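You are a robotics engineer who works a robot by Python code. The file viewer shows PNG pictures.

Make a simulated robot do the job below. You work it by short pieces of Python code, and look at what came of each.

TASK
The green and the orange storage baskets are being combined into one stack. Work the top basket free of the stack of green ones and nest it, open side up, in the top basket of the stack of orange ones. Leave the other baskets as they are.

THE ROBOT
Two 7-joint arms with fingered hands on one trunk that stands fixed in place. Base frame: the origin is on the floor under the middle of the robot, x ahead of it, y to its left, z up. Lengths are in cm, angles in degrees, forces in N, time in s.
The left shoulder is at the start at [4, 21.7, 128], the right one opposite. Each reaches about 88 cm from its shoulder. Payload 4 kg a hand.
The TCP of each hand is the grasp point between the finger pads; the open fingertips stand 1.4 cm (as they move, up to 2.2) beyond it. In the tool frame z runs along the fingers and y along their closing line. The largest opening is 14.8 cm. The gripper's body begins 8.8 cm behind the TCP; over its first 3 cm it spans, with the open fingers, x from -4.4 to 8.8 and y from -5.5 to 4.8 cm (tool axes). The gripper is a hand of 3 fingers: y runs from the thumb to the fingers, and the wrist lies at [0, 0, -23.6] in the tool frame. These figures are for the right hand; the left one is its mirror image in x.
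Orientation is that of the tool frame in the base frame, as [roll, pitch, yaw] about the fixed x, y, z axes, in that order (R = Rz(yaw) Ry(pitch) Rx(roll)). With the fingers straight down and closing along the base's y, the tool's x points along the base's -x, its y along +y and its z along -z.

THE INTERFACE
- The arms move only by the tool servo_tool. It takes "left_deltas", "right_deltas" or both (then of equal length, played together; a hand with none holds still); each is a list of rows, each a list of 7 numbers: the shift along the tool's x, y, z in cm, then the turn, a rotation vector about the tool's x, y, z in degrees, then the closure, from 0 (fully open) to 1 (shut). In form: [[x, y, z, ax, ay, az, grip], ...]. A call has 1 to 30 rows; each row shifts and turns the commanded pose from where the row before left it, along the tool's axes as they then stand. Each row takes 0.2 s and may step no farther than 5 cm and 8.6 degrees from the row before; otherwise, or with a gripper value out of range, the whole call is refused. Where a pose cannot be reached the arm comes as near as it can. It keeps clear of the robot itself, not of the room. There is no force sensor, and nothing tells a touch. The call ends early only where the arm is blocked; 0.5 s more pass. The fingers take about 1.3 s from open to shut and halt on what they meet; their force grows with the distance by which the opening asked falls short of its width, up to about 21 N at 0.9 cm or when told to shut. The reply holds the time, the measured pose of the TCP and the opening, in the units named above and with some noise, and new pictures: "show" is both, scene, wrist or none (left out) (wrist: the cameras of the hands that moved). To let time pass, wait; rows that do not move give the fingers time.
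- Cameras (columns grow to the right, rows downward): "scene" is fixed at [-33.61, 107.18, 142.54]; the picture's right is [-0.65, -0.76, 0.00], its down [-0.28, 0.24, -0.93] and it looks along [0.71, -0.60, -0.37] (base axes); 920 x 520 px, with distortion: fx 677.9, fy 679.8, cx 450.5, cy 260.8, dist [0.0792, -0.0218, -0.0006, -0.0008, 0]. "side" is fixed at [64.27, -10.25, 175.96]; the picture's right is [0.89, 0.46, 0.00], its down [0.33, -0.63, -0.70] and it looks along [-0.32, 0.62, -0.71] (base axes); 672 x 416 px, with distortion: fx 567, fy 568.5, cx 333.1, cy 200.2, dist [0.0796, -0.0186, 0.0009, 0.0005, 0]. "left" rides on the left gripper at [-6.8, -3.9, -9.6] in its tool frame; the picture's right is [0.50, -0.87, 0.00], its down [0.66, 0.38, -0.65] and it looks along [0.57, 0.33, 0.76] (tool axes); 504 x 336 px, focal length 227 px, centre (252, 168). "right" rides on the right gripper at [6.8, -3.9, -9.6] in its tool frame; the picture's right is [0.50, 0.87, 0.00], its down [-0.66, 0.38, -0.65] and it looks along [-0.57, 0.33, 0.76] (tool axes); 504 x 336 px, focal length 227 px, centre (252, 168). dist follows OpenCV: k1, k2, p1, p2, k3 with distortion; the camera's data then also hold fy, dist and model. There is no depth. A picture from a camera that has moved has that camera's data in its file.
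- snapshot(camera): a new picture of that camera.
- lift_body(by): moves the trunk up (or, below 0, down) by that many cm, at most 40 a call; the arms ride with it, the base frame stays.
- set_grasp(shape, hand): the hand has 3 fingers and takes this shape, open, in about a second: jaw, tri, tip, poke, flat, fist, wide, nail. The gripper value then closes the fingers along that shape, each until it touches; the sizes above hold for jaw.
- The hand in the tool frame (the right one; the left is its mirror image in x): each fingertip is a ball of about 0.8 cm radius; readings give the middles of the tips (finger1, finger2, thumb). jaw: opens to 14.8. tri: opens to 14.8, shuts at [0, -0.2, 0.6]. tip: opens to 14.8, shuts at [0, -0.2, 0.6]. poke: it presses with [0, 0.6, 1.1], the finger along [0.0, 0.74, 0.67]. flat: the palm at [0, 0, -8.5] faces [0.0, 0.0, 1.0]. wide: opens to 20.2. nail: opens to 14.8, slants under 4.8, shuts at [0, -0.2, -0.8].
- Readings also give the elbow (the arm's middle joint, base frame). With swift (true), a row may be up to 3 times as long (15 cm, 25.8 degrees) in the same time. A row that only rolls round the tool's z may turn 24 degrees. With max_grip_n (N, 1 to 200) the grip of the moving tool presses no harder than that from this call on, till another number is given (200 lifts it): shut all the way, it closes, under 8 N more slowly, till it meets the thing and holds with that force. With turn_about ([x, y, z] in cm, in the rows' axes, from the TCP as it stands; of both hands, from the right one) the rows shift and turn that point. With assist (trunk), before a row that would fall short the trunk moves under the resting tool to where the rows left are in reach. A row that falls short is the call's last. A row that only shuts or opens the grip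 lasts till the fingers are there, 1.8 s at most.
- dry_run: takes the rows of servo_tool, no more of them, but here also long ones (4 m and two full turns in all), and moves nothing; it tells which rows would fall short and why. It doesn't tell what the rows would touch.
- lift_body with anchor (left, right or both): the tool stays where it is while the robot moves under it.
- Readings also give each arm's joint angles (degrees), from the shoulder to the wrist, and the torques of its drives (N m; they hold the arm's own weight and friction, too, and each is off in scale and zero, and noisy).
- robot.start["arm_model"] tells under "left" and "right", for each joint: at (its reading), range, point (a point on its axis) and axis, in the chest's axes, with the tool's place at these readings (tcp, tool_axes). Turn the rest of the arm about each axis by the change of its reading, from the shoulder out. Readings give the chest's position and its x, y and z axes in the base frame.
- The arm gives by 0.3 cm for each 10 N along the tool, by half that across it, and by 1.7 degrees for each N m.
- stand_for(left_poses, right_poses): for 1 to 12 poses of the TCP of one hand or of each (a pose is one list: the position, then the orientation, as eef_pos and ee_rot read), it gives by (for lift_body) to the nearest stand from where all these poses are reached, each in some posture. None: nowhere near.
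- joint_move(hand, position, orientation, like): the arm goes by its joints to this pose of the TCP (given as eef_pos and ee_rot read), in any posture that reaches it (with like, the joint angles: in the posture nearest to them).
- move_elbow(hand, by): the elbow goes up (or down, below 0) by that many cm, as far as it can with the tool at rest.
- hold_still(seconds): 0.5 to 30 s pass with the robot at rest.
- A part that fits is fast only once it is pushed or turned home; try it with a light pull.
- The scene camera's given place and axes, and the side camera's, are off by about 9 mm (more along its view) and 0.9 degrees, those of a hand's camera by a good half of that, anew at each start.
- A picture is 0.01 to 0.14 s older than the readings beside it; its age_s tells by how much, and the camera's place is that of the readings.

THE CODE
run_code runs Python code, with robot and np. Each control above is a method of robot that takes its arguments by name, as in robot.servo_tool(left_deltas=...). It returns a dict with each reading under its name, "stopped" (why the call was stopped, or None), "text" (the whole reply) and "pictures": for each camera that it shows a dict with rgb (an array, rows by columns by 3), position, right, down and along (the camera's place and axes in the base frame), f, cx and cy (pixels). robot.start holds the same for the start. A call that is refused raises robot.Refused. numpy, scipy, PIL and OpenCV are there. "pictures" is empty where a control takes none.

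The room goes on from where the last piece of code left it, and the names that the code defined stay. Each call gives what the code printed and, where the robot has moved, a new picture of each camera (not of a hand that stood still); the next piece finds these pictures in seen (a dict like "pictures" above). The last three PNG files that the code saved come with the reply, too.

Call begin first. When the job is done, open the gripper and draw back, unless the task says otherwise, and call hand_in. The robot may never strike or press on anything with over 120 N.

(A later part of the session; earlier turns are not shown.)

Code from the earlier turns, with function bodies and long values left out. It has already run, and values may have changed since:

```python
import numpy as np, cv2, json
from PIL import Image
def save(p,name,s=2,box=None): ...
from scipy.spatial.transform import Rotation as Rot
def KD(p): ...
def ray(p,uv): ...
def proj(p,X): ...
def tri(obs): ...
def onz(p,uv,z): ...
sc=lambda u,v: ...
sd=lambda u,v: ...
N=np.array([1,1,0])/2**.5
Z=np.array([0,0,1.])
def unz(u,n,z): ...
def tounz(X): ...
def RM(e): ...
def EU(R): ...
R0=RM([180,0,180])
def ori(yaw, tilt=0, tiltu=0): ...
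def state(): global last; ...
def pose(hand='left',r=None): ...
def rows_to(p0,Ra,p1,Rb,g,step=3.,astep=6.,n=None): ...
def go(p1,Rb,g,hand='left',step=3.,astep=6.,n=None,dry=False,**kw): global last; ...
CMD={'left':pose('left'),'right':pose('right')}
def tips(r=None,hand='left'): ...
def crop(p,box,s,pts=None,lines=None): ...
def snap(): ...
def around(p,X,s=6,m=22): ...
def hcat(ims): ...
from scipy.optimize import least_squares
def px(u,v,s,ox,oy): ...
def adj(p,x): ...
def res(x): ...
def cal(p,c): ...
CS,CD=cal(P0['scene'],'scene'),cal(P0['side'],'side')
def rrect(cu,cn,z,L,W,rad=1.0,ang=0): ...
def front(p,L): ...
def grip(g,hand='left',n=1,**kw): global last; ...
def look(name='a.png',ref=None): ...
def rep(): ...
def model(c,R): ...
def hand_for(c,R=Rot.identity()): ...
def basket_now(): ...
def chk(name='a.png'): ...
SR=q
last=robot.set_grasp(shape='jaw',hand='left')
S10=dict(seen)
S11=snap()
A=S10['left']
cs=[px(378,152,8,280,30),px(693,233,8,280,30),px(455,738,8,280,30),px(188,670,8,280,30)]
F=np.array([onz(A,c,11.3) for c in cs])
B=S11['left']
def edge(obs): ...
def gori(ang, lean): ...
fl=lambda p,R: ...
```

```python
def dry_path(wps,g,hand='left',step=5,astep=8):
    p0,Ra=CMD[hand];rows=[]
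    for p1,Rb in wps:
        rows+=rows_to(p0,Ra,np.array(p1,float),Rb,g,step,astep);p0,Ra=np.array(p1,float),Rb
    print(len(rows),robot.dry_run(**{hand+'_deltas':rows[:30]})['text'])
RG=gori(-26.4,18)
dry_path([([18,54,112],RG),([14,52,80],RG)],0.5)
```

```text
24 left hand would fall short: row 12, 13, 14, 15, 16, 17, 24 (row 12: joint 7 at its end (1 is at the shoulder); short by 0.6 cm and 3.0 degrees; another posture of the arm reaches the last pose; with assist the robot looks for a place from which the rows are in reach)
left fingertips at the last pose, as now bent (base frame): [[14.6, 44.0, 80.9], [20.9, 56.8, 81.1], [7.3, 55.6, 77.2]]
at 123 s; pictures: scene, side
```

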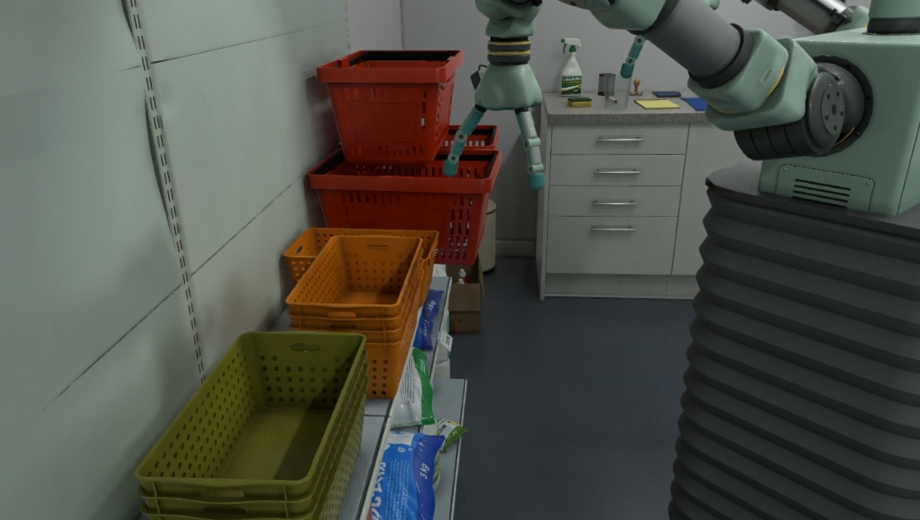

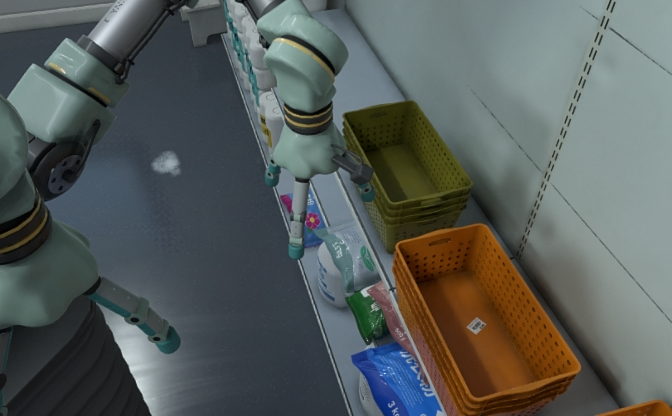

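```python
AM=robot.start['arm_model']
def fk(hand,q,chest):
    m=AM[hand];R=np.eye(3);t=np.zeros(3);pts=[]
    for i in range(7):
        a=np.array(m['axis'][i]);a=a/np.linalg.norm(a);p=np.array(m['point'][i])
        pts.append(R@p+t)
        Ri=Rot.from_rotvec(a*np.radians(q[i]-m['at'][i])).as_matrix()
        t=t+R@(p-Ri@p);R=R@Ri
    c=np.array(chest)
    return R@np.array(m['tcp'])+t+c,Rot.from_matrix(R@np.array(m['tool_axes']).T),np.array(pts)+c
p,R,pts=fk('left',last['left_joint angles'],last['chest position']);print(p,EU(R),last['left_eef_pos'],last['left_ee_rot'],pts[3])
def ik(hand,p,R,q0,chest,w=0.003,qref=None):
    rg=np.array(AM[hand]['range']);q0=np.clip(q0,rg[:,0]+1e-3,rg[:,1]-1e-3)
    qref=q0 if qref is None else qref
    def f(q):
        pp,RR,_=fk(hand,q,chest)
        return np.r_[pp-p,np.degrees((RR*R.inv()).as_rotvec())*0.5,w*(q-qref)]
    s=least_squares(f,q0,bounds=(rg[:,0],rg[:,1]))
    return s.x,np.linalg.norm(s.fun[:6])
rng=np.random.default_rng(0)
def sols(hand,p,R,chest,n=25):
    rg=np.array(AM[hand]['range']);out=[]
    for i in range(n):
        q,e=ik(hand,np.array(p,float),R,rng.uniform(rg[:,0],rg[:,1]),chest,w=0.0005)
        if e<0.1: out.append(q)
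    out.sort(key=lambda q:(q[5]>0,q[2]))
    for q in out: print(np.round(q),fk(hand,q,chest)[2][3])
print('floor');sols('left',[12.5,34.4,6.5],RG,[0.4,0.2,84])
print('orange');sols('left',unz(-6.3,77.8,100),gori(-45,18),[0.4,0.2,127.5])
```

```text
[ 35.8   38.08 118.76] [-180.      0.59 -165.02] [36.18, 38.33, 118.29] [-180.0, 0.1, -164.9] [ 11.8   52.03 146.68]
floor
[  20.   39. -129.   65.  -39.  -39.  147.] [12.37 43.02 55.57]
[-15.  40. -53.  65.  -5. -11.  47.] [-1.91 43.24 55.12]
[-27.  12.  11.  65.  59. -39. -59.] [-9.3  29.95 51.  ]
[-20.  -1.  39.  65.  54. -55. -75.] [-6.47 22.78 49.02]
[-11.  -9.  63.  65.  47. -66. -89.] [-1.41 18.63 48.01]
[ -4. -11.  79.  65.  41. -71. -98.] [ 2.4  17.34 47.77]
[170. 138. 115.  65. -26. -13.  78.] [ 0.31 44.18 55.47]
[158. 146. 147.  65.  38. -15.  -9.] [-5.48 40.58 54.22]
[  26.    1.  147.   65.    6.  -74. -144.] [17.87 24.19 50.31]
[ -27.   18.    1.   65. -138.   33.  112.] [-9.25 32.82 51.83]
[ -27.   17.    2.   65. -139.   33.  111.] [-9.26 32.67 51.79]
[ -15.   -7.   54.   65. -164.   62.   63.] [-3.51 19.91 48.3 ]
[ 11. -10. 110.  65. 164.  77.  20.] [10.35 17.94 48.23]
[ 170.  138.  115.   65.  147.   13. -109.] [ 0.31 44.18 55.47]
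[ 14.  -9. 116.  65. 160.  77.  16.] [11.89 18.59 48.47]
[ 26.   1. 147.  65. 144.  74.  -6.] [17.88 24.19 50.31]
[ 26.   1. 147.  65. 144.  74.  -6.] [17.88 24.19 50.31]
orange
[  96.   68. -114.   55.  143.  -81.  -42.] [ 19.99  54.61 128.26]
[ 74.  69. -76.  55. 129. -93. -34.] [ 19.33  54.75 124.2 ]
[ -62.  129.   -2.   55. -164.  -63.  -75.] [ 25.83  49.9  135.85]
[ 111.   63. -147.   55.  -59.   71.   87.] [ 21.65  53.46 131.98]
[ 81.  70. -88.  55. -99.  89.  91.] [ 19.43  54.81 125.51]
[  77.   69.  -80.   55. -104.   92.   91.] [ 19.35  54.78 124.64]
[-66. 140. -25.  55.  13.  68.  53.] [ 29.96  45.98 136.36]
[  48.   55.   -9.   55. -164.  127.   70.] [ 21.74  51.39 115.67]
[ 48.  46.  11.  55. 164. 143.  51.] [ 24.43  48.52 113.39]
[-64. 123.  14.  55. -40.  66.  81.] [ 23.45  51.99 134.2 ]
[-66. 119.  25.  55. -52.  68.  85.] [ 22.32  52.93 132.93]
[-66. 119.  25.  55. -52.  68.  85.] [ 22.32  52.93 132.93]
[ 85.  22.  95.  55.  68. 117.  18.] [ 36.55  38.23 124.84]
[ 89.  23. 102.  55.  63. 110.  21.] [ 36.53  38.49 126.75]
[ 97.  25. 116.  55.  54.  96.  27.] [ 35.8   39.63 130.41]
[102.  28. 126.  55.  45.  88.  32.] [ 34.77  40.9  132.65]
[111.  36. 146.  55.  25.  73.  46.] [ 31.63  44.3  135.75]
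at 123 s; pictures: none, as the robot has not moved
```

```python
go([36,38,118],ori(115,0),0.5,astep=8)
go([30,46,116],ori(205,0),0.5,astep=8)
print(last['left_joint angles'])
dry_path([([18,54,112],RG),([14,52,80],RG)],0.5)
```

```text
left unz [ -1.54  52.42 118.28] err 0.32 cm 0.4 deg gap 7.38 tq [7.94, 11.8, 4.22, -2.44, -0.03, -0.19, 0.24]
left unz [-11.19  53.9  116.33] err 0.39 cm 0.3 deg gap 7.38 tq [3.57, 14.21, 5.29, -1.89, -0.04, -0.02, 0.23]
[15.5, 110.1, -7.0, 121.4, -102.1, 105.7, 108.6]
13 every row is in reach
left fingertips at the last pose, as now bent (base frame): [[14.5, 47.7, 80.3], [17.9, 54.7, 80.3], [10.5, 54.1, 78.2]]
at 129 s; pictures: scene, left, side
```

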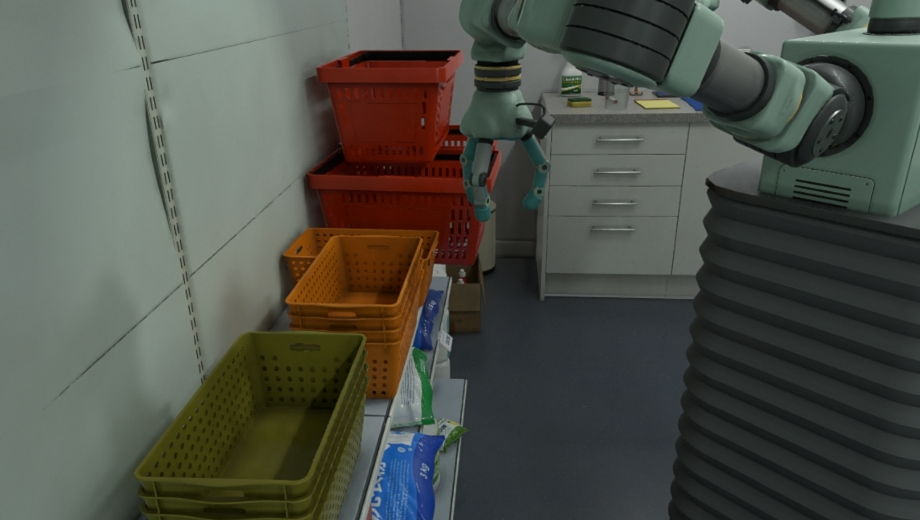

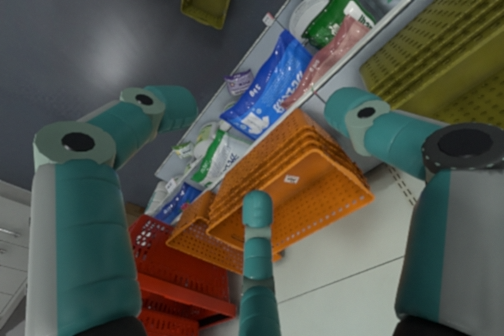

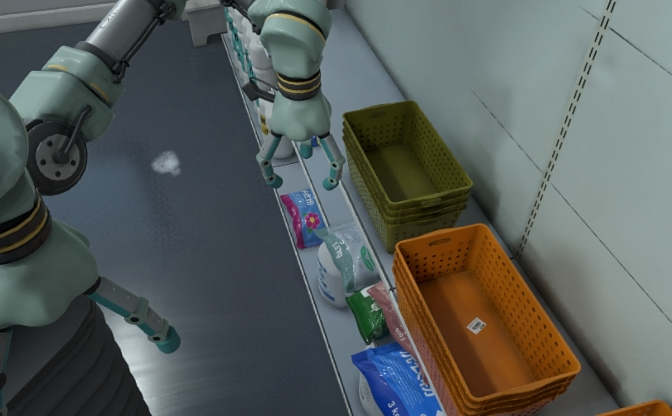

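```python
go([17,54,112],RG,0.5)
print(last['left_joint angles'],tounz(last['left_elbow']))
go([13,50,82],RG,0.5)
print(last['text'])
print(tounz(fk('left',last['left_joint angles'],last['chest position'])[2]))
```

```text
left unz [-26.29  50.36 112.21] err 0.29 cm 0.2 deg gap 7.38 tq [-5.63, 6.03, 5.04, -1.07, -0.02, -0.27, 0.24]
[66.7, 133.2, -71.1, 123.2, -88.2, 80.3, 119.5] [-47.37  23.55 137.5 ]
left unz [-26.33  44.75  82.38] err 0.46 cm 0.1 deg gap 7.38 tq [-4.43, -0.5, 2.88, 1.79, 0.0, -0.33, 0.24]
time: 134.2
left_eef_pos: [13.02, 50.26, 82.38]
left_ee_rot: [161.9, -0.1, 63.6]
left_finger_gap: 7.38
left_shape: jaw
left_fingertips: [[-3.9, 2.19, 0.6], [3.98, 2.23, 0.63], [0.06, -4.57, 0.63]]
left_joint angles: [92.4, 121.6, -142.2, 118.0, -120.1, 36.1, 145.4]
left_joint torques: [-4.43, -0.5, 2.88, 1.79, 0.0, -0.33, 0.24]
left_elbow: [-13.55, 53.42, 124.7]
right_eef_pos: [31.13, 3.43, 129.37]
right_ee_rot: [-179.9, -0.1, -179.9]
right_finger_gap: 14.8
right_shape: jaw
right_fingertips: [[7.14, 4.1, 0.6], [-7.06, 4.12, 0.61], [-0.03, -8.17, 0.64]]
right_joint angles: [117.1, 6.8, -70.5, 104.9, -103.5, 128.8, 150.4]
right_joint torques: [20.09, 0.52, 4.22, -0.44, 0.12, 0.06, -0.1]
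right_elbow: [35.9, -23.27, 145.67]
left joints allow a turn about the tool's z of: [360.0, -60.0]
trunk travel left (down, up): [-44.6, 6.0]
chest position: [0.25, 0.39, 127.77]
chest axes: [[1.0, 0.0, -0.0021], [0.0, 1.0, -0.0023], [0.0021, 0.0023, 1.0]]
[[ -7.76  13.19 127.89]
 [-12.72  18.15 127.9 ]
 [-23.38  20.69 127.66]
 [-47.74  28.5  124.79]
 [-44.72  33.9  117.74]
 [-33.33  42.21 105.17]
 [-31.71  42.8   99.95]]
at 134 s; pictures: scene, left, side
```

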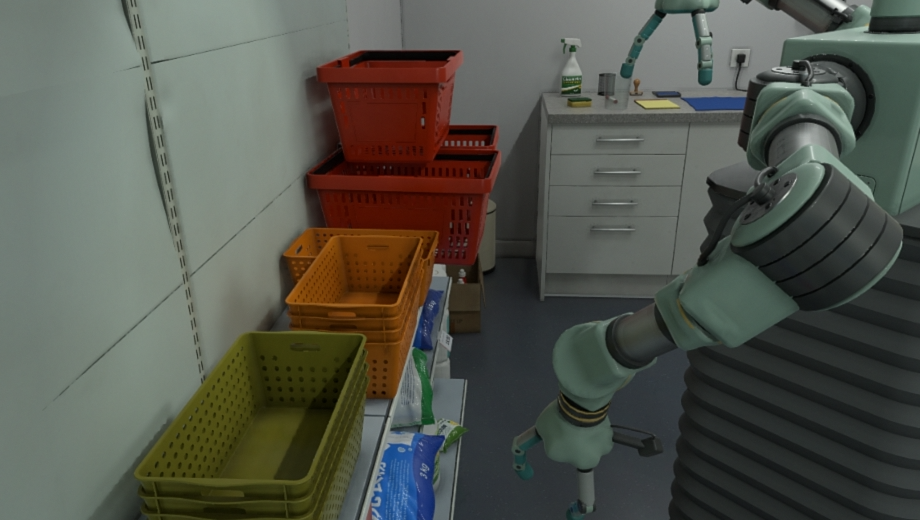

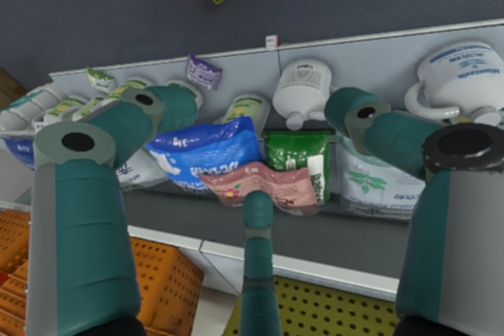

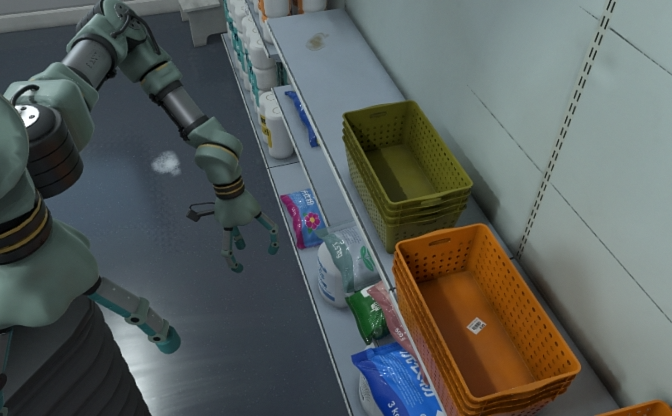

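```python
ch=last['chest position']; q0=np.array(last['left_joint angles'])
pt=np.array([8,52,80.])
for ref in [(-30,50,0,105,-130,30,125),(-10,55,-30,105,-120,40,135)]:
    q1,e=ik('left',pt,RG,np.array(ref,float),ch); print(np.round(q1),e)
    for t in np.linspace(0,1,9):
        q=q0+(q1-q0)*t; p,R,pts=fk('left',q,ch); print(np.round(q),'tcp',tounz(p),'wr',tounz(pts[5]),'el',pts[3])
```

```text
[ -66.   35.   42.  111. -125.   66.  109.] 0.002706483832954923
[  92.  122. -142.  118. -120.   36.  145.] tcp [-26.4   44.73  82.79] wr [-33.33  42.21 105.17] el [-13.61  53.91 124.79]
[  73.  111. -119.  117. -121.   40.  141.] tcp [-25.82  52.19  87.21] wr [-29.95  48.81 110.16] el [ -6.63  56.91 129.67]
[  53.  100.  -96.  116. -121.   44.  136.] tcp [-18.89  55.63  87.97] wr [-22.87  52.71 111.  ] el [  0.95  58.32 129.73]
[  33.   89.  -73.  115. -122.   47.  132.] tcp [-10.07  54.35  85.86] wr [-15.7   53.32 108.72] el [  6.44  58.31 125.57]
[  13.   78.  -50.  114. -123.   51.  127.] tcp [-3.04 50.26 83.18] wr [-11.16  51.76 105.24] el [  7.95  57.15 119.01]
[  -7.   67.  -27.  113. -123.   55.  123.] tcp [-0.19 46.53 81.03] wr [-10.8   49.67 101.83] el [  4.79  55.07 112.5 ]
[ -26.   57.   -4.  113. -124.   59.  118.] tcp [-3.32 44.9  79.09] wr [-15.46  47.67  99.09] el [ -2.42  52.26 108.46]
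[ -46.   46.   19.  112. -124.   63.  113.] tcp [-13.8   44.37  77.71] wr [-25.14  44.86  98.36] el [-11.99  48.75 108.72]
[ -66.   35.   42.  111. -125.   66.  109.] tcp [-31.11  42.43  80.  ] wr [-38.02  40.11 102.4 ] el [-21.48  44.46 114.12]
[-24.  98. -74. 111. -72. -29. 149.] 0.004908113785017977
[  92.  122. -142.  118. -120.   36.  145.] tcp [-26.4   44.73  82.79] wr [-33.33  42.21 105.17] el [-13.61  53.91 124.79]
[  78.  119. -134.  117. -114.   28.  146.] tcp [-29.25  45.61  84.54] wr [-35.36  42.78 107.12] el [-11.88  54.91 129.18]
[  63.  116. -125.  116. -108.   20.  146.] tcp [-30.75  46.52  85.83] wr [-36.4   43.57 108.51] el [ -9.16  55.78 132.54]
[  49.  113. -117.  115. -102.   12.  147.] tcp [-31.18  47.22  86.4 ] wr [-36.72  44.33 109.12] el [ -5.87  56.51 134.68]
[  34.  110. -108.  114.  -96.    4.  147.] tcp [-30.93  47.46  86.14] wr [-36.64  44.79 108.84] el [ -2.43  57.12 135.54]
[ 19. 107. -99. 113. -90.  -5. 148.] tcp [-30.41  47.1   85.13] wr [-36.5   44.73 107.76] el [  0.73  57.6  135.23]
[  5. 104. -91. 113. -84. -13. 148.] tcp [-30.04  46.09  83.57] wr [-36.56  43.96 106.11] el [  3.27  57.97 133.96]
[-10. 101. -82. 112. -78. -21. 149.] tcp [-30.17  44.48  81.76] wr [-37.03  42.41 104.21] el [  4.94  58.23 132.05]
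[-24.  98. -74. 111. -72. -29. 149.] tcp [-31.11  42.43  80.  ] wr [-38.02  40.11 102.4 ] el [  5.61  58.38 129.86]
at 134 s; pictures: none, as the robot has not moved
```

```python
go([0,55,86],RG,0.5)
ch=last['chest position']; q0=np.array(last['left_joint angles']); print(q0)
pt=np.array([4,50,70.])
q1,e=ik('left',pt,RG,np.array((-45,35,15,95,-130,45,115),float),ch); print(np.round(q1),e)
for t in np.linspace(0,1,9):
    q=q0+(q1-q0)*t; p,R,pts=fk('left',q,ch); print(np.round(q),'tcp',tounz(p),'wr',tounz(pts[5]),'el',pts[3])
```

```text
left unz [-38.82  39.23  86.21] err 0.41 cm 0.1 deg gap 7.38 tq [-8.88, 2.58, 2.85, 0.81, 0.01, -0.11, 0.24]
[  80.4  137.1 -133.4  109.4  -84.8   37.1   97.1]
[ -61.   35.   24.   95. -118.   46.  105.] 0.0012597609874329062
[  80.  137. -133.  109.  -85.   37.   97.] tcp [-38.95  39.02  86.66] wr [-45.86  36.53 109.05] el [-21.43  48.11 130.43]
[  63.  124. -114.  108.  -89.   38.   98.] tcp [-39.16  49.39  91.77] wr [-42.28  46.73 114.97] el [-13.04  53.34 135.62]
[ 45. 112. -94. 106. -93.  39.  99.] tcp [-31.94  56.44  91.78] wr [-34.21  54.15 115.12] el [ -3.88  56.7  135.71]
[ 27.  99. -74. 104. -97.  40. 100.] tcp [-21.89  57.96  87.48] wr [-25.6   57.16 110.73] el [  3.28  58.18 131.17]
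[  10.   86.  -55.  102. -101.   41.  101.] tcp [-13.02  54.78  81.79] wr [-19.39  56.2  104.43] el [  6.39  57.93 123.79]
[  -8.   73.  -35.  101. -105.   43.  102.] tcp [-7.97 49.89 76.84] wr [-17.24  52.88  98.3 ] el [  4.63  56.17 116.01]
[ -26.   61.  -15.   99. -109.   44.  103.] tcp [-8.65 45.82 72.91] wr [-19.94  48.51  93.41] el [ -1.56  53.11 110.29]
[ -43.   48.    4.   97. -114.   45.  104.] tcp [-16.69  42.64  69.94] wr [-27.67  43.1   90.78] el [-10.63  48.92 108.53]
[ -61.   35.   24.   95. -118.   46.  105.] tcp [-32.53  38.18  70.  ] wr [-39.43  35.86  92.4 ] el [-20.31  43.68 111.72]
at 136 s; pictures: scene, left, side
```

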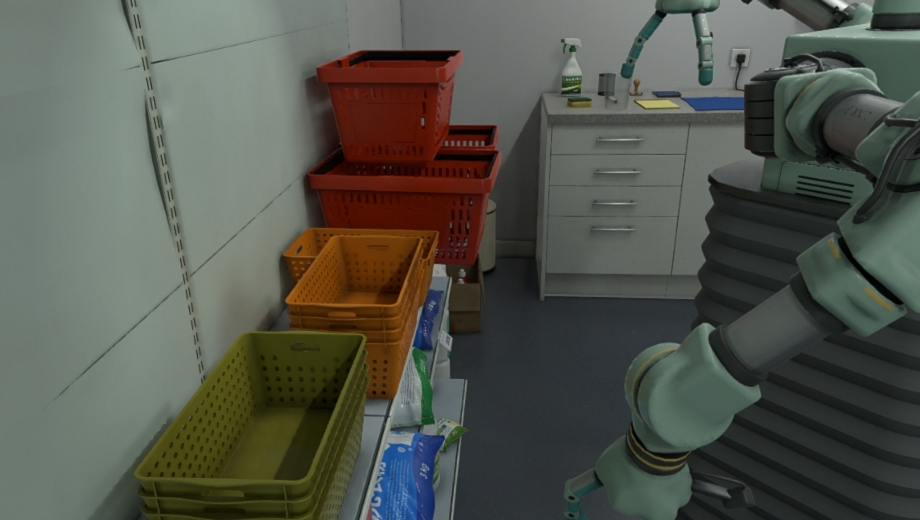

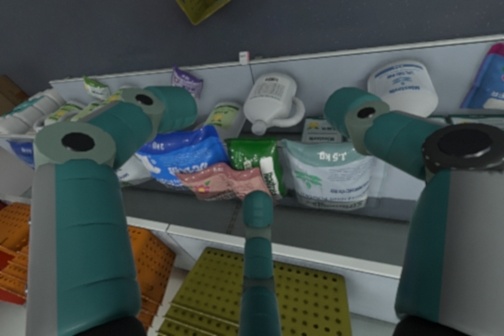

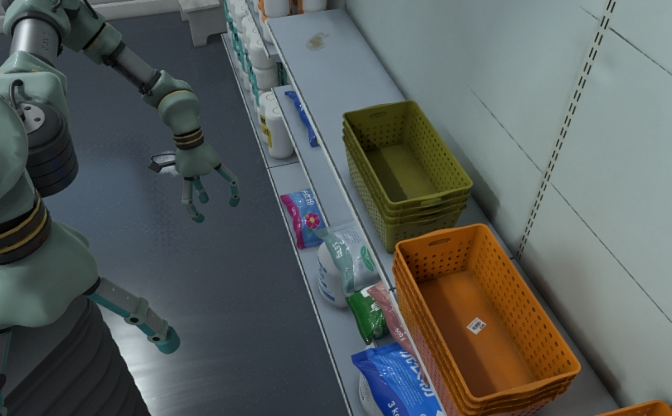

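```python
W=[q0,np.array([70,110,-135,105,-95,40,100.]),np.array([55,92,-125,100,-100,40,100.]),np.array([15,88,-85,100,-100,40,100.]),np.array([-25,80,-42,100,-105,42,102.]),np.array([-45,55,-10,98,-112,44,104.]),np.array([-50,38,10,95,-116,45,106.])]
for a,b in zip(W[:-1],W[1:]):
    for t in (0.5,1):
        q=a+(b-a)*t; p,R,pts=fk('left',q,ch); print(np.round(q),'tcp',p,'n %.1f'%(p@N),'wr',pts[5],'n %.1f'%(pts[5]@N),R.apply([0,0,1]))
```

```text
[  75.  124. -134.  107.  -90.   39.   99.] tcp [ 1.53 55.4  84.52] n 40.3 wr [ -0.6   59.72 107.59] n 41.8 [ 0.09 -0.18 -0.98]
[  70.  110. -135.  105.  -95.   40.  100.] tcp [ 2.9  54.81 81.84] n 40.8 wr [  5.26  59.38 104.83] n 45.7 [-0.1  -0.19 -0.98]
[  62.  101. -130.  102.  -98.   40.  100.] tcp [ 5.35 55.41 80.2 ] n 43.0 wr [  9.65  59.02 103.09] n 48.6 [-0.18 -0.15 -0.97]
[  55.   92. -125.  100. -100.   40.  100.] tcp [ 7.67 54.08 77.45] n 43.7 wr [ 13.48  57.21 100.06] n 50.0 [-0.25 -0.13 -0.96]
[  35.   90. -105.  100. -100.   40.  100.] tcp [ 8.58 52.94 76.82] n 43.5 wr [14.49 56.36 99.36] n 50.1 [-0.25 -0.14 -0.96]
[  15.   88.  -85.  100. -100.   40.  100.] tcp [ 8.86 51.14 75.79] n 42.4 wr [14.8  55.26 98.21] n 49.5 [-0.25 -0.17 -0.95]
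[  -5.   84.  -64.  100. -102.   41.  101.] tcp [ 9.37 48.02 73.91] n 40.6 wr [14.96 53.28 96.19] n 48.3 [-0.24 -0.22 -0.95]
[ -25.   80.  -42.  100. -105.   42.  102.] tcp [ 8.62 46.01 72.61] n 38.6 wr [13.6  52.25 94.78] n 46.6 [-0.21 -0.26 -0.94]
[ -35.   68.  -26.   99. -108.   43.  103.] tcp [ 9.91 39.96 69.48] n 35.3 wr [11.82 49.   91.16] n 43.0 [-0.08 -0.38 -0.92]
[ -45.   55.  -10.   98. -112.   44.  104.] tcp [ 9.34 37.99 67.89] n 33.5 wr [ 7.94 47.83 89.25] n 39.4 [ 0.06 -0.42 -0.91]
[ -48.   46.    0.   96. -114.   44.  105.] tcp [11.   39.06 67.35] n 35.4 wr [ 6.42 48.1  88.62] n 38.5 [ 0.19 -0.38 -0.9 ]
[ -50.   38.   10.   95. -116.   45.  106.] tcp [10.83 41.54 67.09] n 37.0 wr [ 3.7  48.79 88.34] n 37.1 [ 0.3  -0.31 -0.9 ]
at 136 s; pictures: none, as the robot has not moved
```

```python
def jm(q,hand='left'):
    global last
    p,R,_=fk(hand,q,last['chest position'])
    last=robot.joint_move(hand=hand,position=[float(a) for a in p],orientation=[float(a) for a in EU(R)],like=[float(a) for a in q])
    CMD[hand]=(p,R)
    qq=np.array(last[hand+'_joint angles']); print(qq,last[hand+'_eef_pos'],last['stopped'])
    return np.abs(qq-q).max()<12 and not last['stopped']
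for q in W[1:]:
    if not jm(q): print('off plan'); break
```

```text
[  71.8  110.8 -136.5  105.4  -96.9   40.   101. ] [2.93, 54.83, 81.85] None
[  65.3   91.9 -135.8  100.  -100.9   38.9  101.3] [7.65, 54.14, 77.97] None
[  64.1   89.6 -134.4  102.3 -100.9   39.3  101.7] [8.89, 51.24, 76.89] None
off plan
at 142 s; pictures: scene, left, side
```

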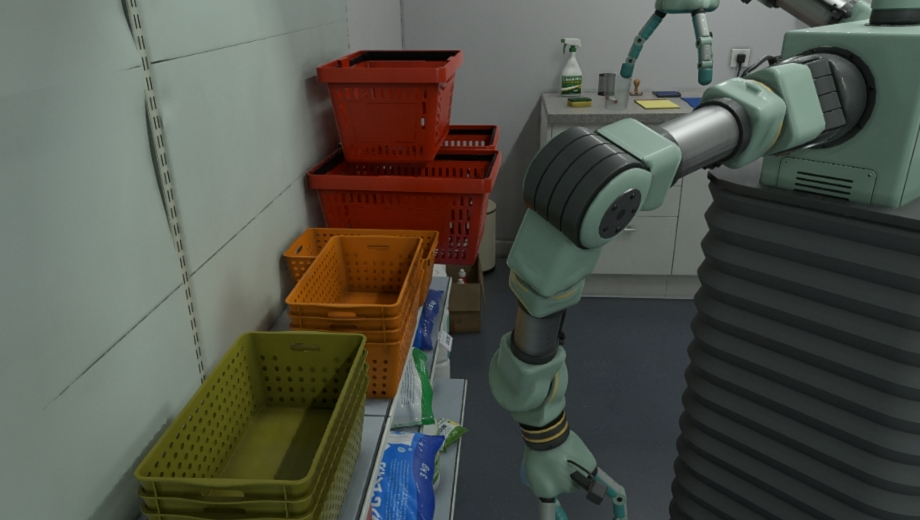

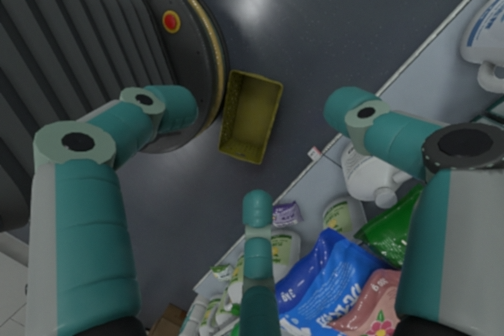

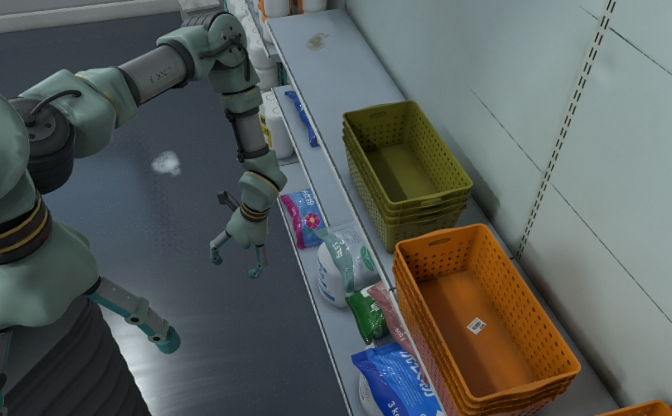

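```python
S12=snap(); save(S12['left'],'a.png',8,(190,50,310,180))
q0=np.array(last['left_joint angles']); ch=last['chest position']
for tgt in [W[5],np.array([-50,50,-10,98,-112,44,104.])]:
  for t in np.linspace(0,1,6):
    q=q0+(tgt-q0)*t; p,R,pts=fk('left',q,ch); print(np.round(q),'tcp',p,'n %.1f'%(p@N),'wr n %.1f'%(pts[5]@N))
```

```text
[  64.   90. -134.  102. -101.   39.  102.] tcp [ 8.71 51.17 77.33] n 42.3 wr n 49.3
[  42.   83. -110.  101. -103.   40.  102.] tcp [13.44 46.88 74.99] n 42.7 wr n 49.8
[  20.   76.  -85.  101. -105.   41.  103.] tcp [15.75 40.26 72.09] n 39.6 wr n 47.8
[  -1.   69.  -60.  100. -108.   42.  103.] tcp [15.85 34.7  69.89] n 35.7 wr n 44.8
[ -23.   62.  -35.   99. -110.   43.  104.] tcp [14.   33.37 68.58] n 33.5 wr n 41.9
[ -45.   55.  -10.   98. -112.   44.  104.] tcp [ 9.39 38.08 68.39] n 33.6 wr n 39.5
[  64.   90. -134.  102. -101.   39.  102.] tcp [ 8.71 51.17 77.33] n 42.3 wr n 49.3
[  41.   82. -110.  101. -103.   40.  102.] tcp [12.79 46.07 74.51] n 41.6 wr n 49.2
[  18.   74.  -85.  101. -105.   41.  103.] tcp [13.96 38.25 71.13] n 36.9 wr n 46.2
[  -4.   66.  -60.  100. -108.   42.  103.] tcp [12.71 31.62 68.75] n 31.3 wr n 41.9
[ -27.   58.  -35.   99. -110.   43.  104.] tcp [ 9.47 29.76 67.41] n 27.7 wr n 37.8
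[ -50.   50.  -10.   98. -112.   44.  104.] tcp [ 3.14 34.62 67.31] n 26.7 wr n 34.3
at 142 s; pictures: a.png
```

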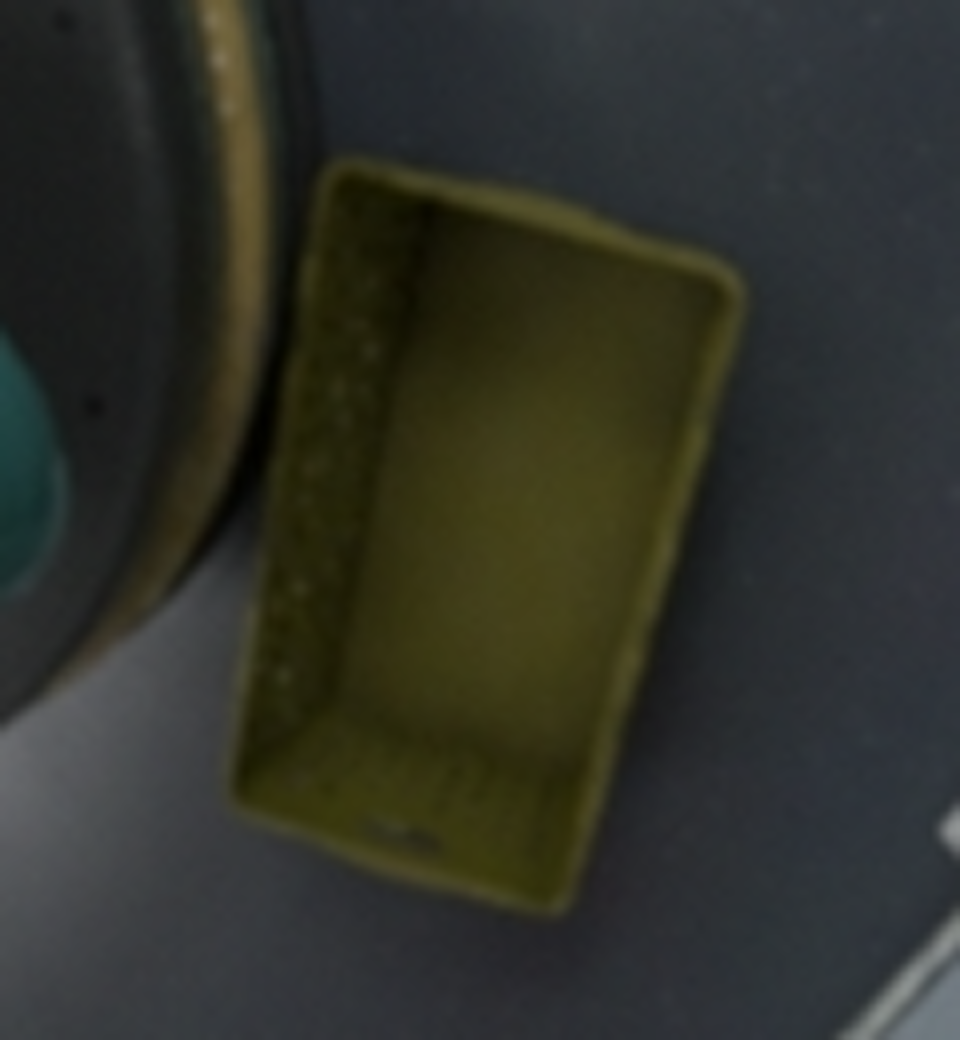

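```python
F2=np.array([onz(S12['left'],px(*c,8,190,50),11.3) for c in [(573,922),(224,803),(322,148),(755,268)]]); print(F2,F2.mean(0))
jm(np.array([-45,50,0,98,-112,44,104.]))
print(last['text'])
```

```text
[[41.13 31.39 11.3 ]
 [32.7  15.24 11.3 ]
 [ 5.16 28.5  11.3 ]
 [13.18 44.96 11.3 ]] [23.04 30.02 11.3 ]
[ -45.9   49.8    0.8   98.7 -112.2   43.7  104.3] [15.32, 39.82, 69.7] None
time: 146.3
left_eef_pos: [15.32, 39.82, 69.7]
left_ee_rot: [153.4, 5.0, 41.9]
left_finger_gap: 7.38
left_shape: jaw
left_fingertips: [[-3.9, 2.19, 0.6], [3.98, 2.23, 0.63], [0.06, -4.57, 0.63]]
left_joint angles: [-45.9, 49.8, 0.8, 98.7, -112.2, 43.7, 104.3]
left_joint torques: [-3.63, 8.86, 2.57, 2.47, 0.11, -0.06, 0.26]
left_elbow: [-10.84, 49.64, 110.09]
right_eef_pos: [31.08, 3.32, 129.29]
right_ee_rot: [-179.9, -0.1, -179.9]
right_finger_gap: 14.8
right_shape: jaw
right_fingertips: [[7.14, 4.1, 0.6], [-7.06, 4.12, 0.61], [-0.03, -8.17, 0.64]]
right_joint angles: [115.9, 6.8, -70.6, 106.3, -104.0, 128.0, 151.7]
right_joint torques: [19.46, 1.17, 4.24, -0.25, 0.02, 0.0, -0.08]
right_elbow: [36.37, -23.04, 145.7]
trunk travel left (down, up): [-45.7, 4.9]
chest position: [0.41, 0.33, 128.74]
chest axes: [[1.0, 0.0, -0.0022], [0.0, 1.0, -0.002], [0.0022, 0.002, 1.0]]
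at 146 s; pictures: scene, left, side
```

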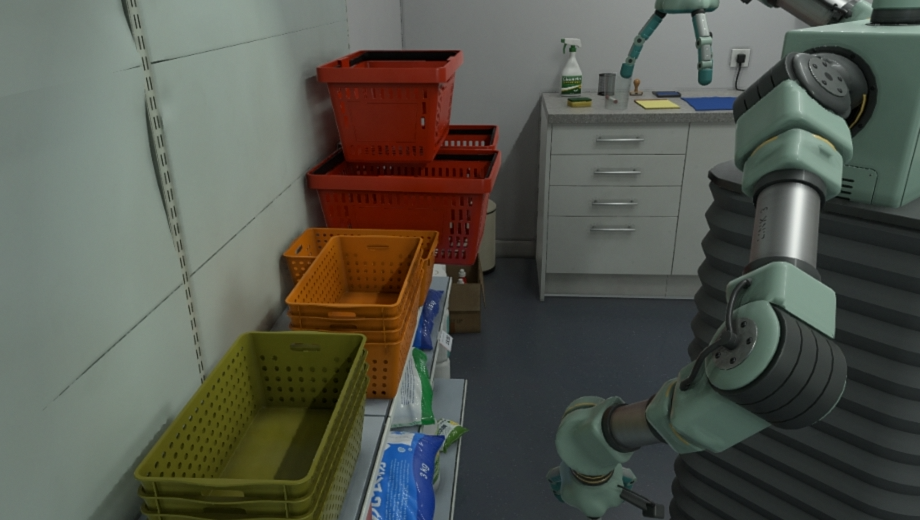

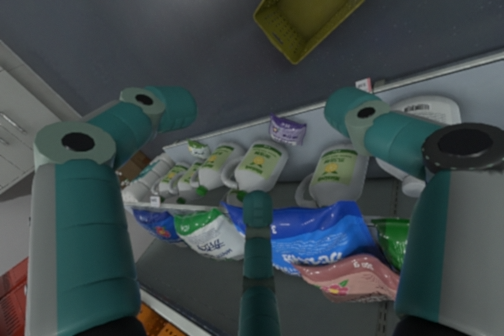

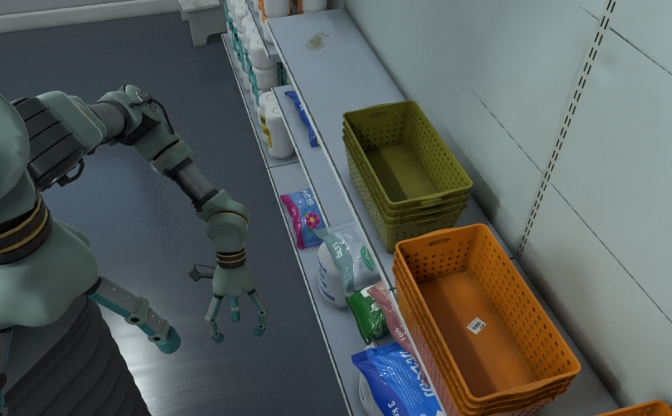

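```python
CMD['left']=pose('left')
go([12,42,72],RG,0.5)
def lift(by,**kw):
    global last
    last=robot.lift_body(by=by,**kw); CMD['left']=pose('left'); CMD['right']=pose('right')
    print(last['stopped'],last['left_eef_pos'],last['right_eef_pos'],last['trunk travel left (down, up)'],last['left_finger_gap'])
lift(-25); lift(-18)
print(last['text'])
```

```text
left unz [-21.34  38.35  72.26] err 0.34 cm 0.4 deg gap 7.38 tq [-6.42, 7.04, 2.64, 3.98, -0.08, -0.21, 0.23]
None [12.0, 42.2, 47.25] [31.25, 3.45, 104.42] [-20.0, 30.6] 7.38
None [12.0, 42.13, 29.03] [31.19, 3.4, 86.43] [-2.0, 48.6] 7.38
time: 154.4
left_eef_pos: [12.0, 42.13, 29.03]
left_ee_rot: [162.3, 0.0, 63.2]
left_finger_gap: 7.38
left_shape: jaw
left_fingertips: [[-3.9, 2.19, 0.6], [3.98, 2.23, 0.63], [0.06, -4.57, 0.63]]
left_joint angles: [-57.0, 40.0, 14.1, 113.6, -145.5, 50.8, 140.0]
left_joint torques: [-5.64, 6.18, 2.33, 3.63, 0.07, -0.41, 0.21]
left_elbow: [-17.48, 45.63, 67.58]
right_eef_pos: [31.19, 3.4, 86.43]
right_ee_rot: [-179.9, -0.1, -179.9]
right_finger_gap: 14.8
right_shape: jaw
right_fingertips: [[7.14, 4.1, 0.6], [-7.06, 4.12, 0.61], [-0.03, -8.17, 0.64]]
right_joint angles: [116.8, 6.7, -70.7, 105.1, -103.7, 128.5, 150.6]
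right_joint torques: [19.52, 0.52, 4.14, -0.45, -0.07, -0.04, -0.04]
right_elbow: [36.29, -23.23, 102.29]
trunk travel left (down, up): [-2.0, 48.6]
chest position: [0.17, 0.23, 85.0]
chest axes: [[1.0, 0.0, -0.0019], [0.0, 1.0, -0.0018], [0.0019, 0.0018, 1.0]]
at 154 s; pictures: scene, right, left, side
```

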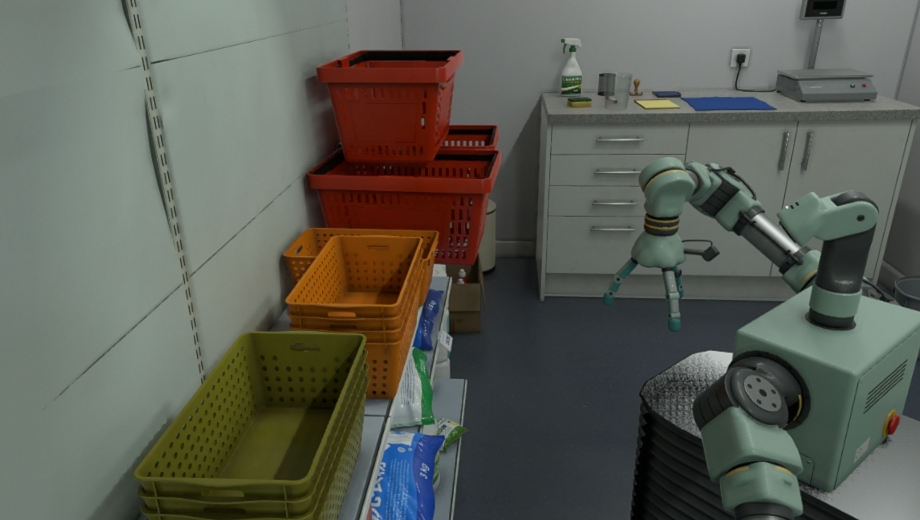

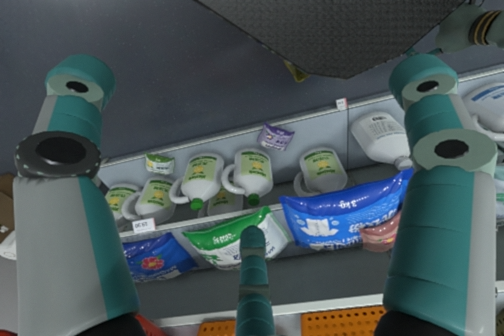

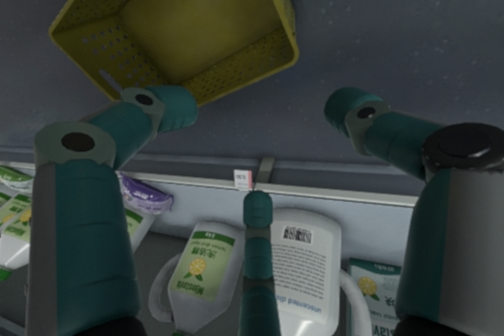

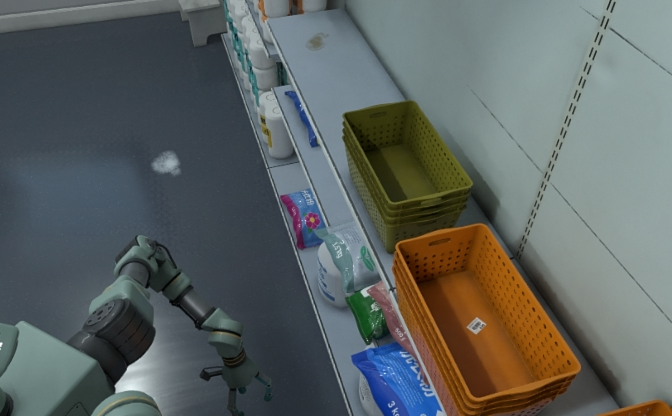

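```python
S13=dict(seen)
for z in [60,65,70]:
    print(z,[onz(S13['right'],c,z)[:2] for c in [(195,0),(310,72),(345,78),(405,50),(465,0)]],[onz(CS,c,z)[:2] for c in [(641,385),(645,405),(700,352),(700,450)]])
save(S13['left'],'a.png',3); save(S13['right'],'b.png',3)
print([onz(S13['left'],c,11.3) for c in [(47,35),(302,62)]])
```

```text
60 [array([30.41, -5.46]), array([30.01, 13.03]), array([27.98, 18.35]), array([20.71, 22.95]), array([13.11, 24.45])] [array([39.72, -8.28]), array([34.63, -2.4 ]), array([ 39.2 , -31.18]), array([19.23,  2.34])]
65 [array([29.58, -4.77]), array([29.24, 11.16]), array([27.49, 15.74]), array([21.23, 19.7 ]), array([14.68, 20.99])] [array([35.36, -1.29]), array([30.57,  4.23]), array([ 34.86, -22.82]), array([16.09,  8.68])]
70 [array([28.75, -4.08]), array([28.46,  9.28]), array([27.  , 13.13]), array([21.75, 16.45]), array([16.25, 17.53])] [array([30.99,  5.69]), array([26.51, 10.86]), array([ 30.53, -14.46]), array([12.96, 15.03])]
[array([32.91, 14.55, 11.3 ]), array([13.62, 44.31, 11.3 ])]
at 154 s; pictures: a.png, b.png
```

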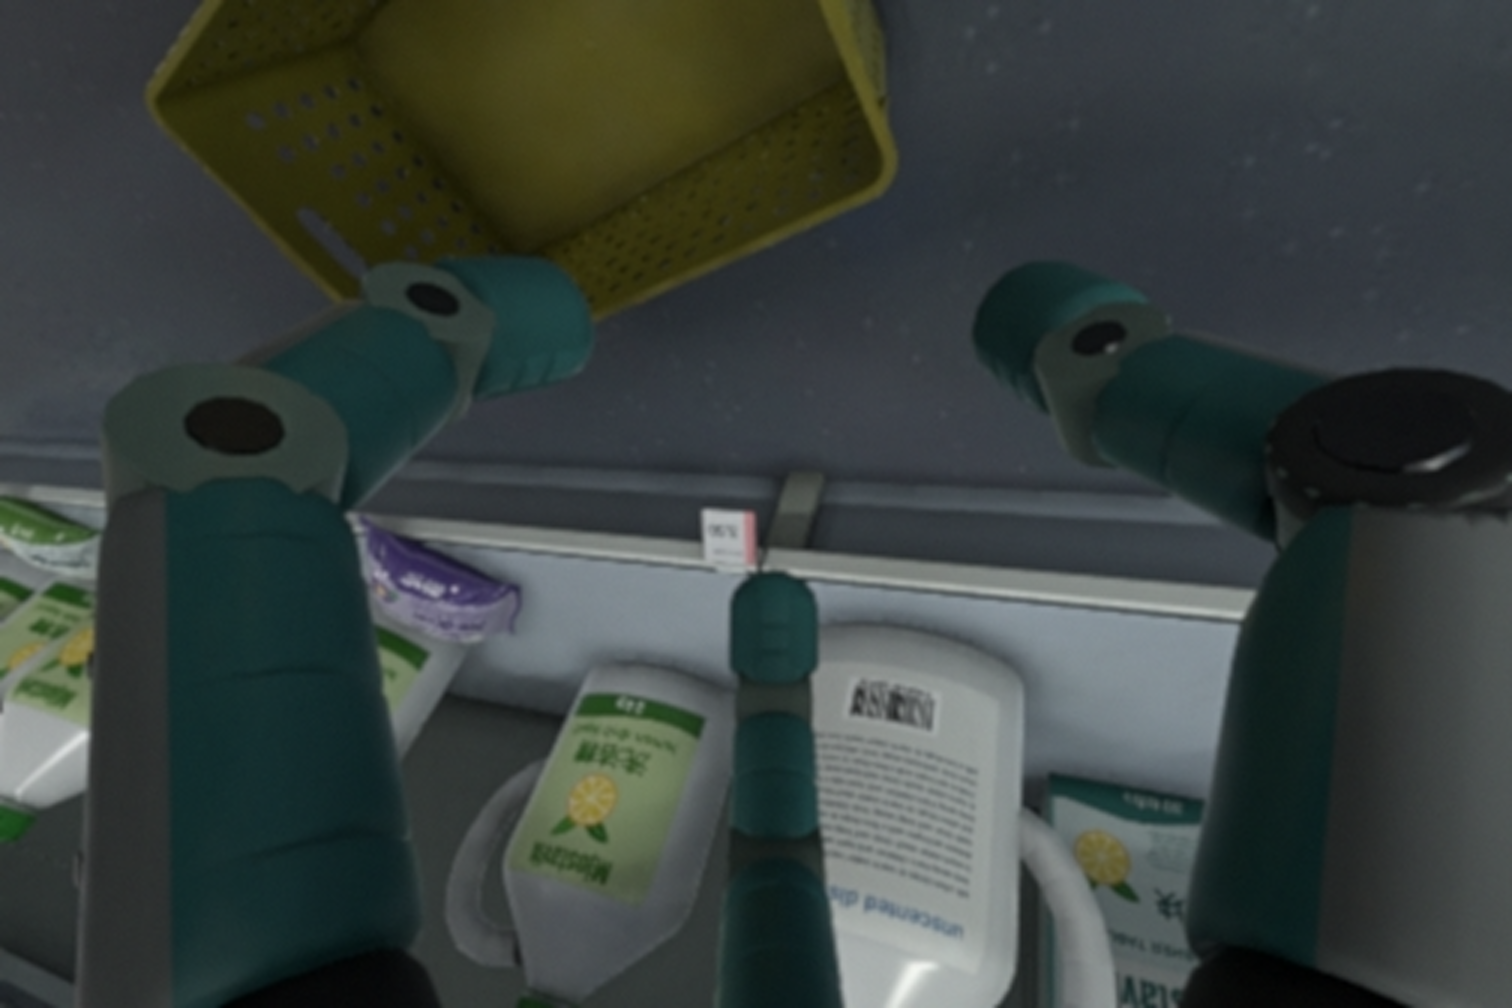

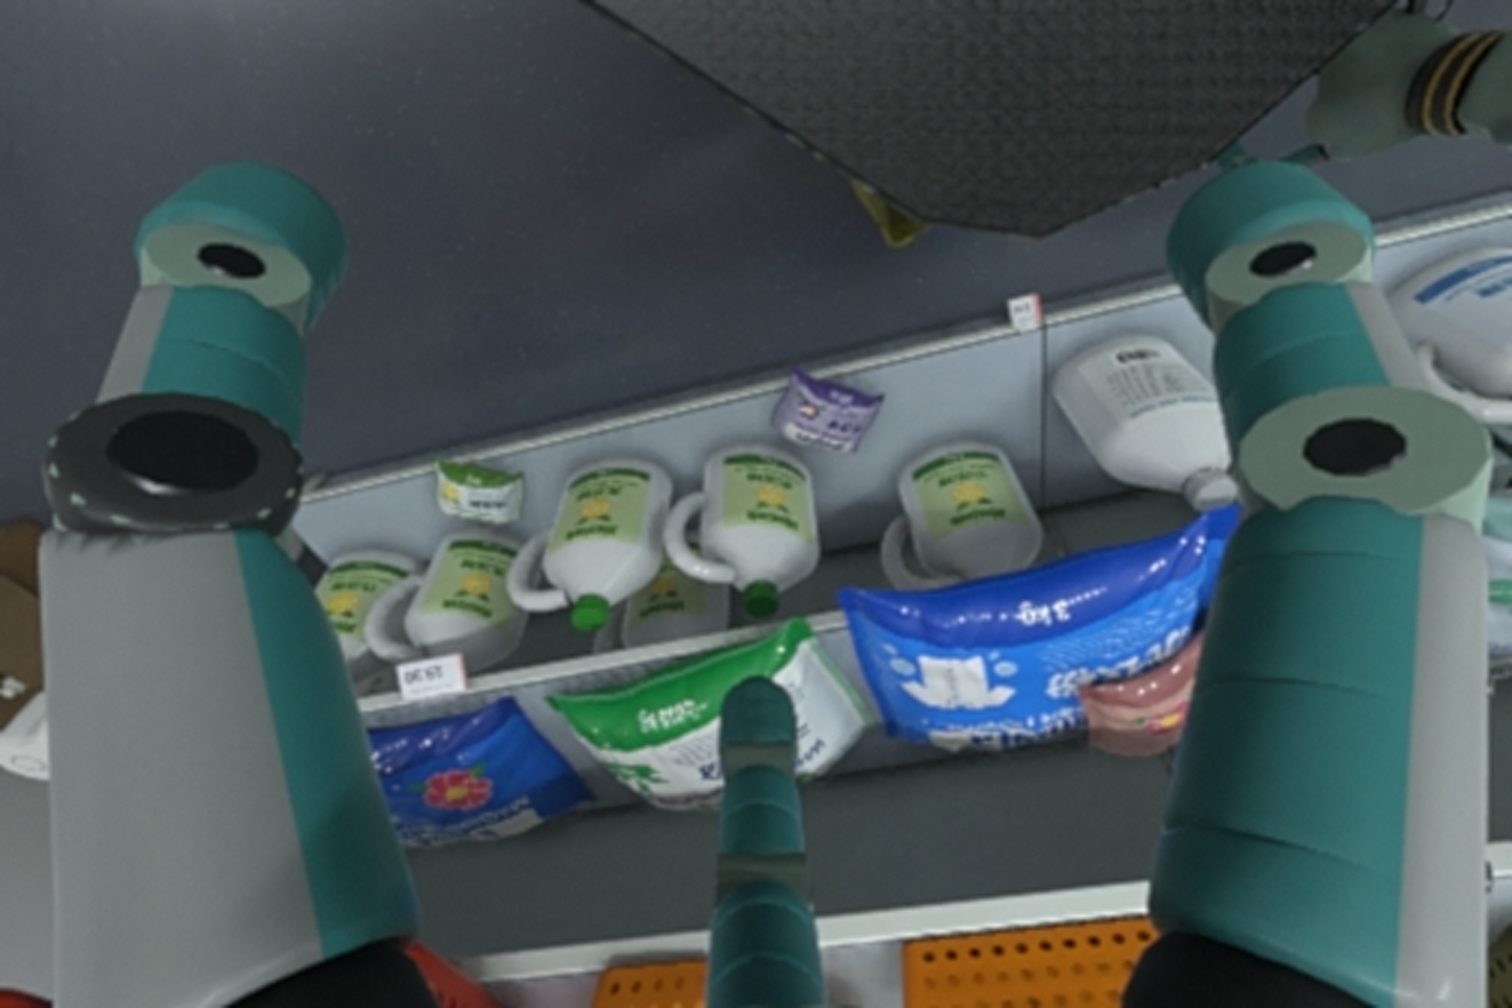

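```python
RG=gori(-26,18)
dry_path([([9,37,19],RG),([10.7,35.8,6.3],RG)],0.35)
go([9,37,19],RG,0.35,step=2); state()
S14=snap()
Rf=Rot.from_euler('z',-26+45,degrees=True); cf=np.array([23.3,29.5,11.3])
Image.fromarray(crop(S14['left'],(0,0,504,336),3,lines=[front(S14['left'],l) for l in model(cf,Rf)])).save('a.png')
print(last['left_joint angles'],last['left_elbow'])
```

```text
6 every row is in reach
left fingertips at the last pose, as now bent (base frame): [[11.2, 31.4, 6.4], [14.6, 38.4, 6.4], [7.1, 37.6, 4.3]]
left unz [-19.76  32.56  18.99] err 0.05 cm 0.4 deg gap 9.49 tq [-6.19, 6.63, 1.45, 3.26, 0.1, -0.26, 0.19]
[-47.5, 28.6, 3.2, 97.8, -149.1, 40.7, 135.0] [-17.42, 39.27, 61.53]
at 157 s; pictures: scene, left, side, a.png
```

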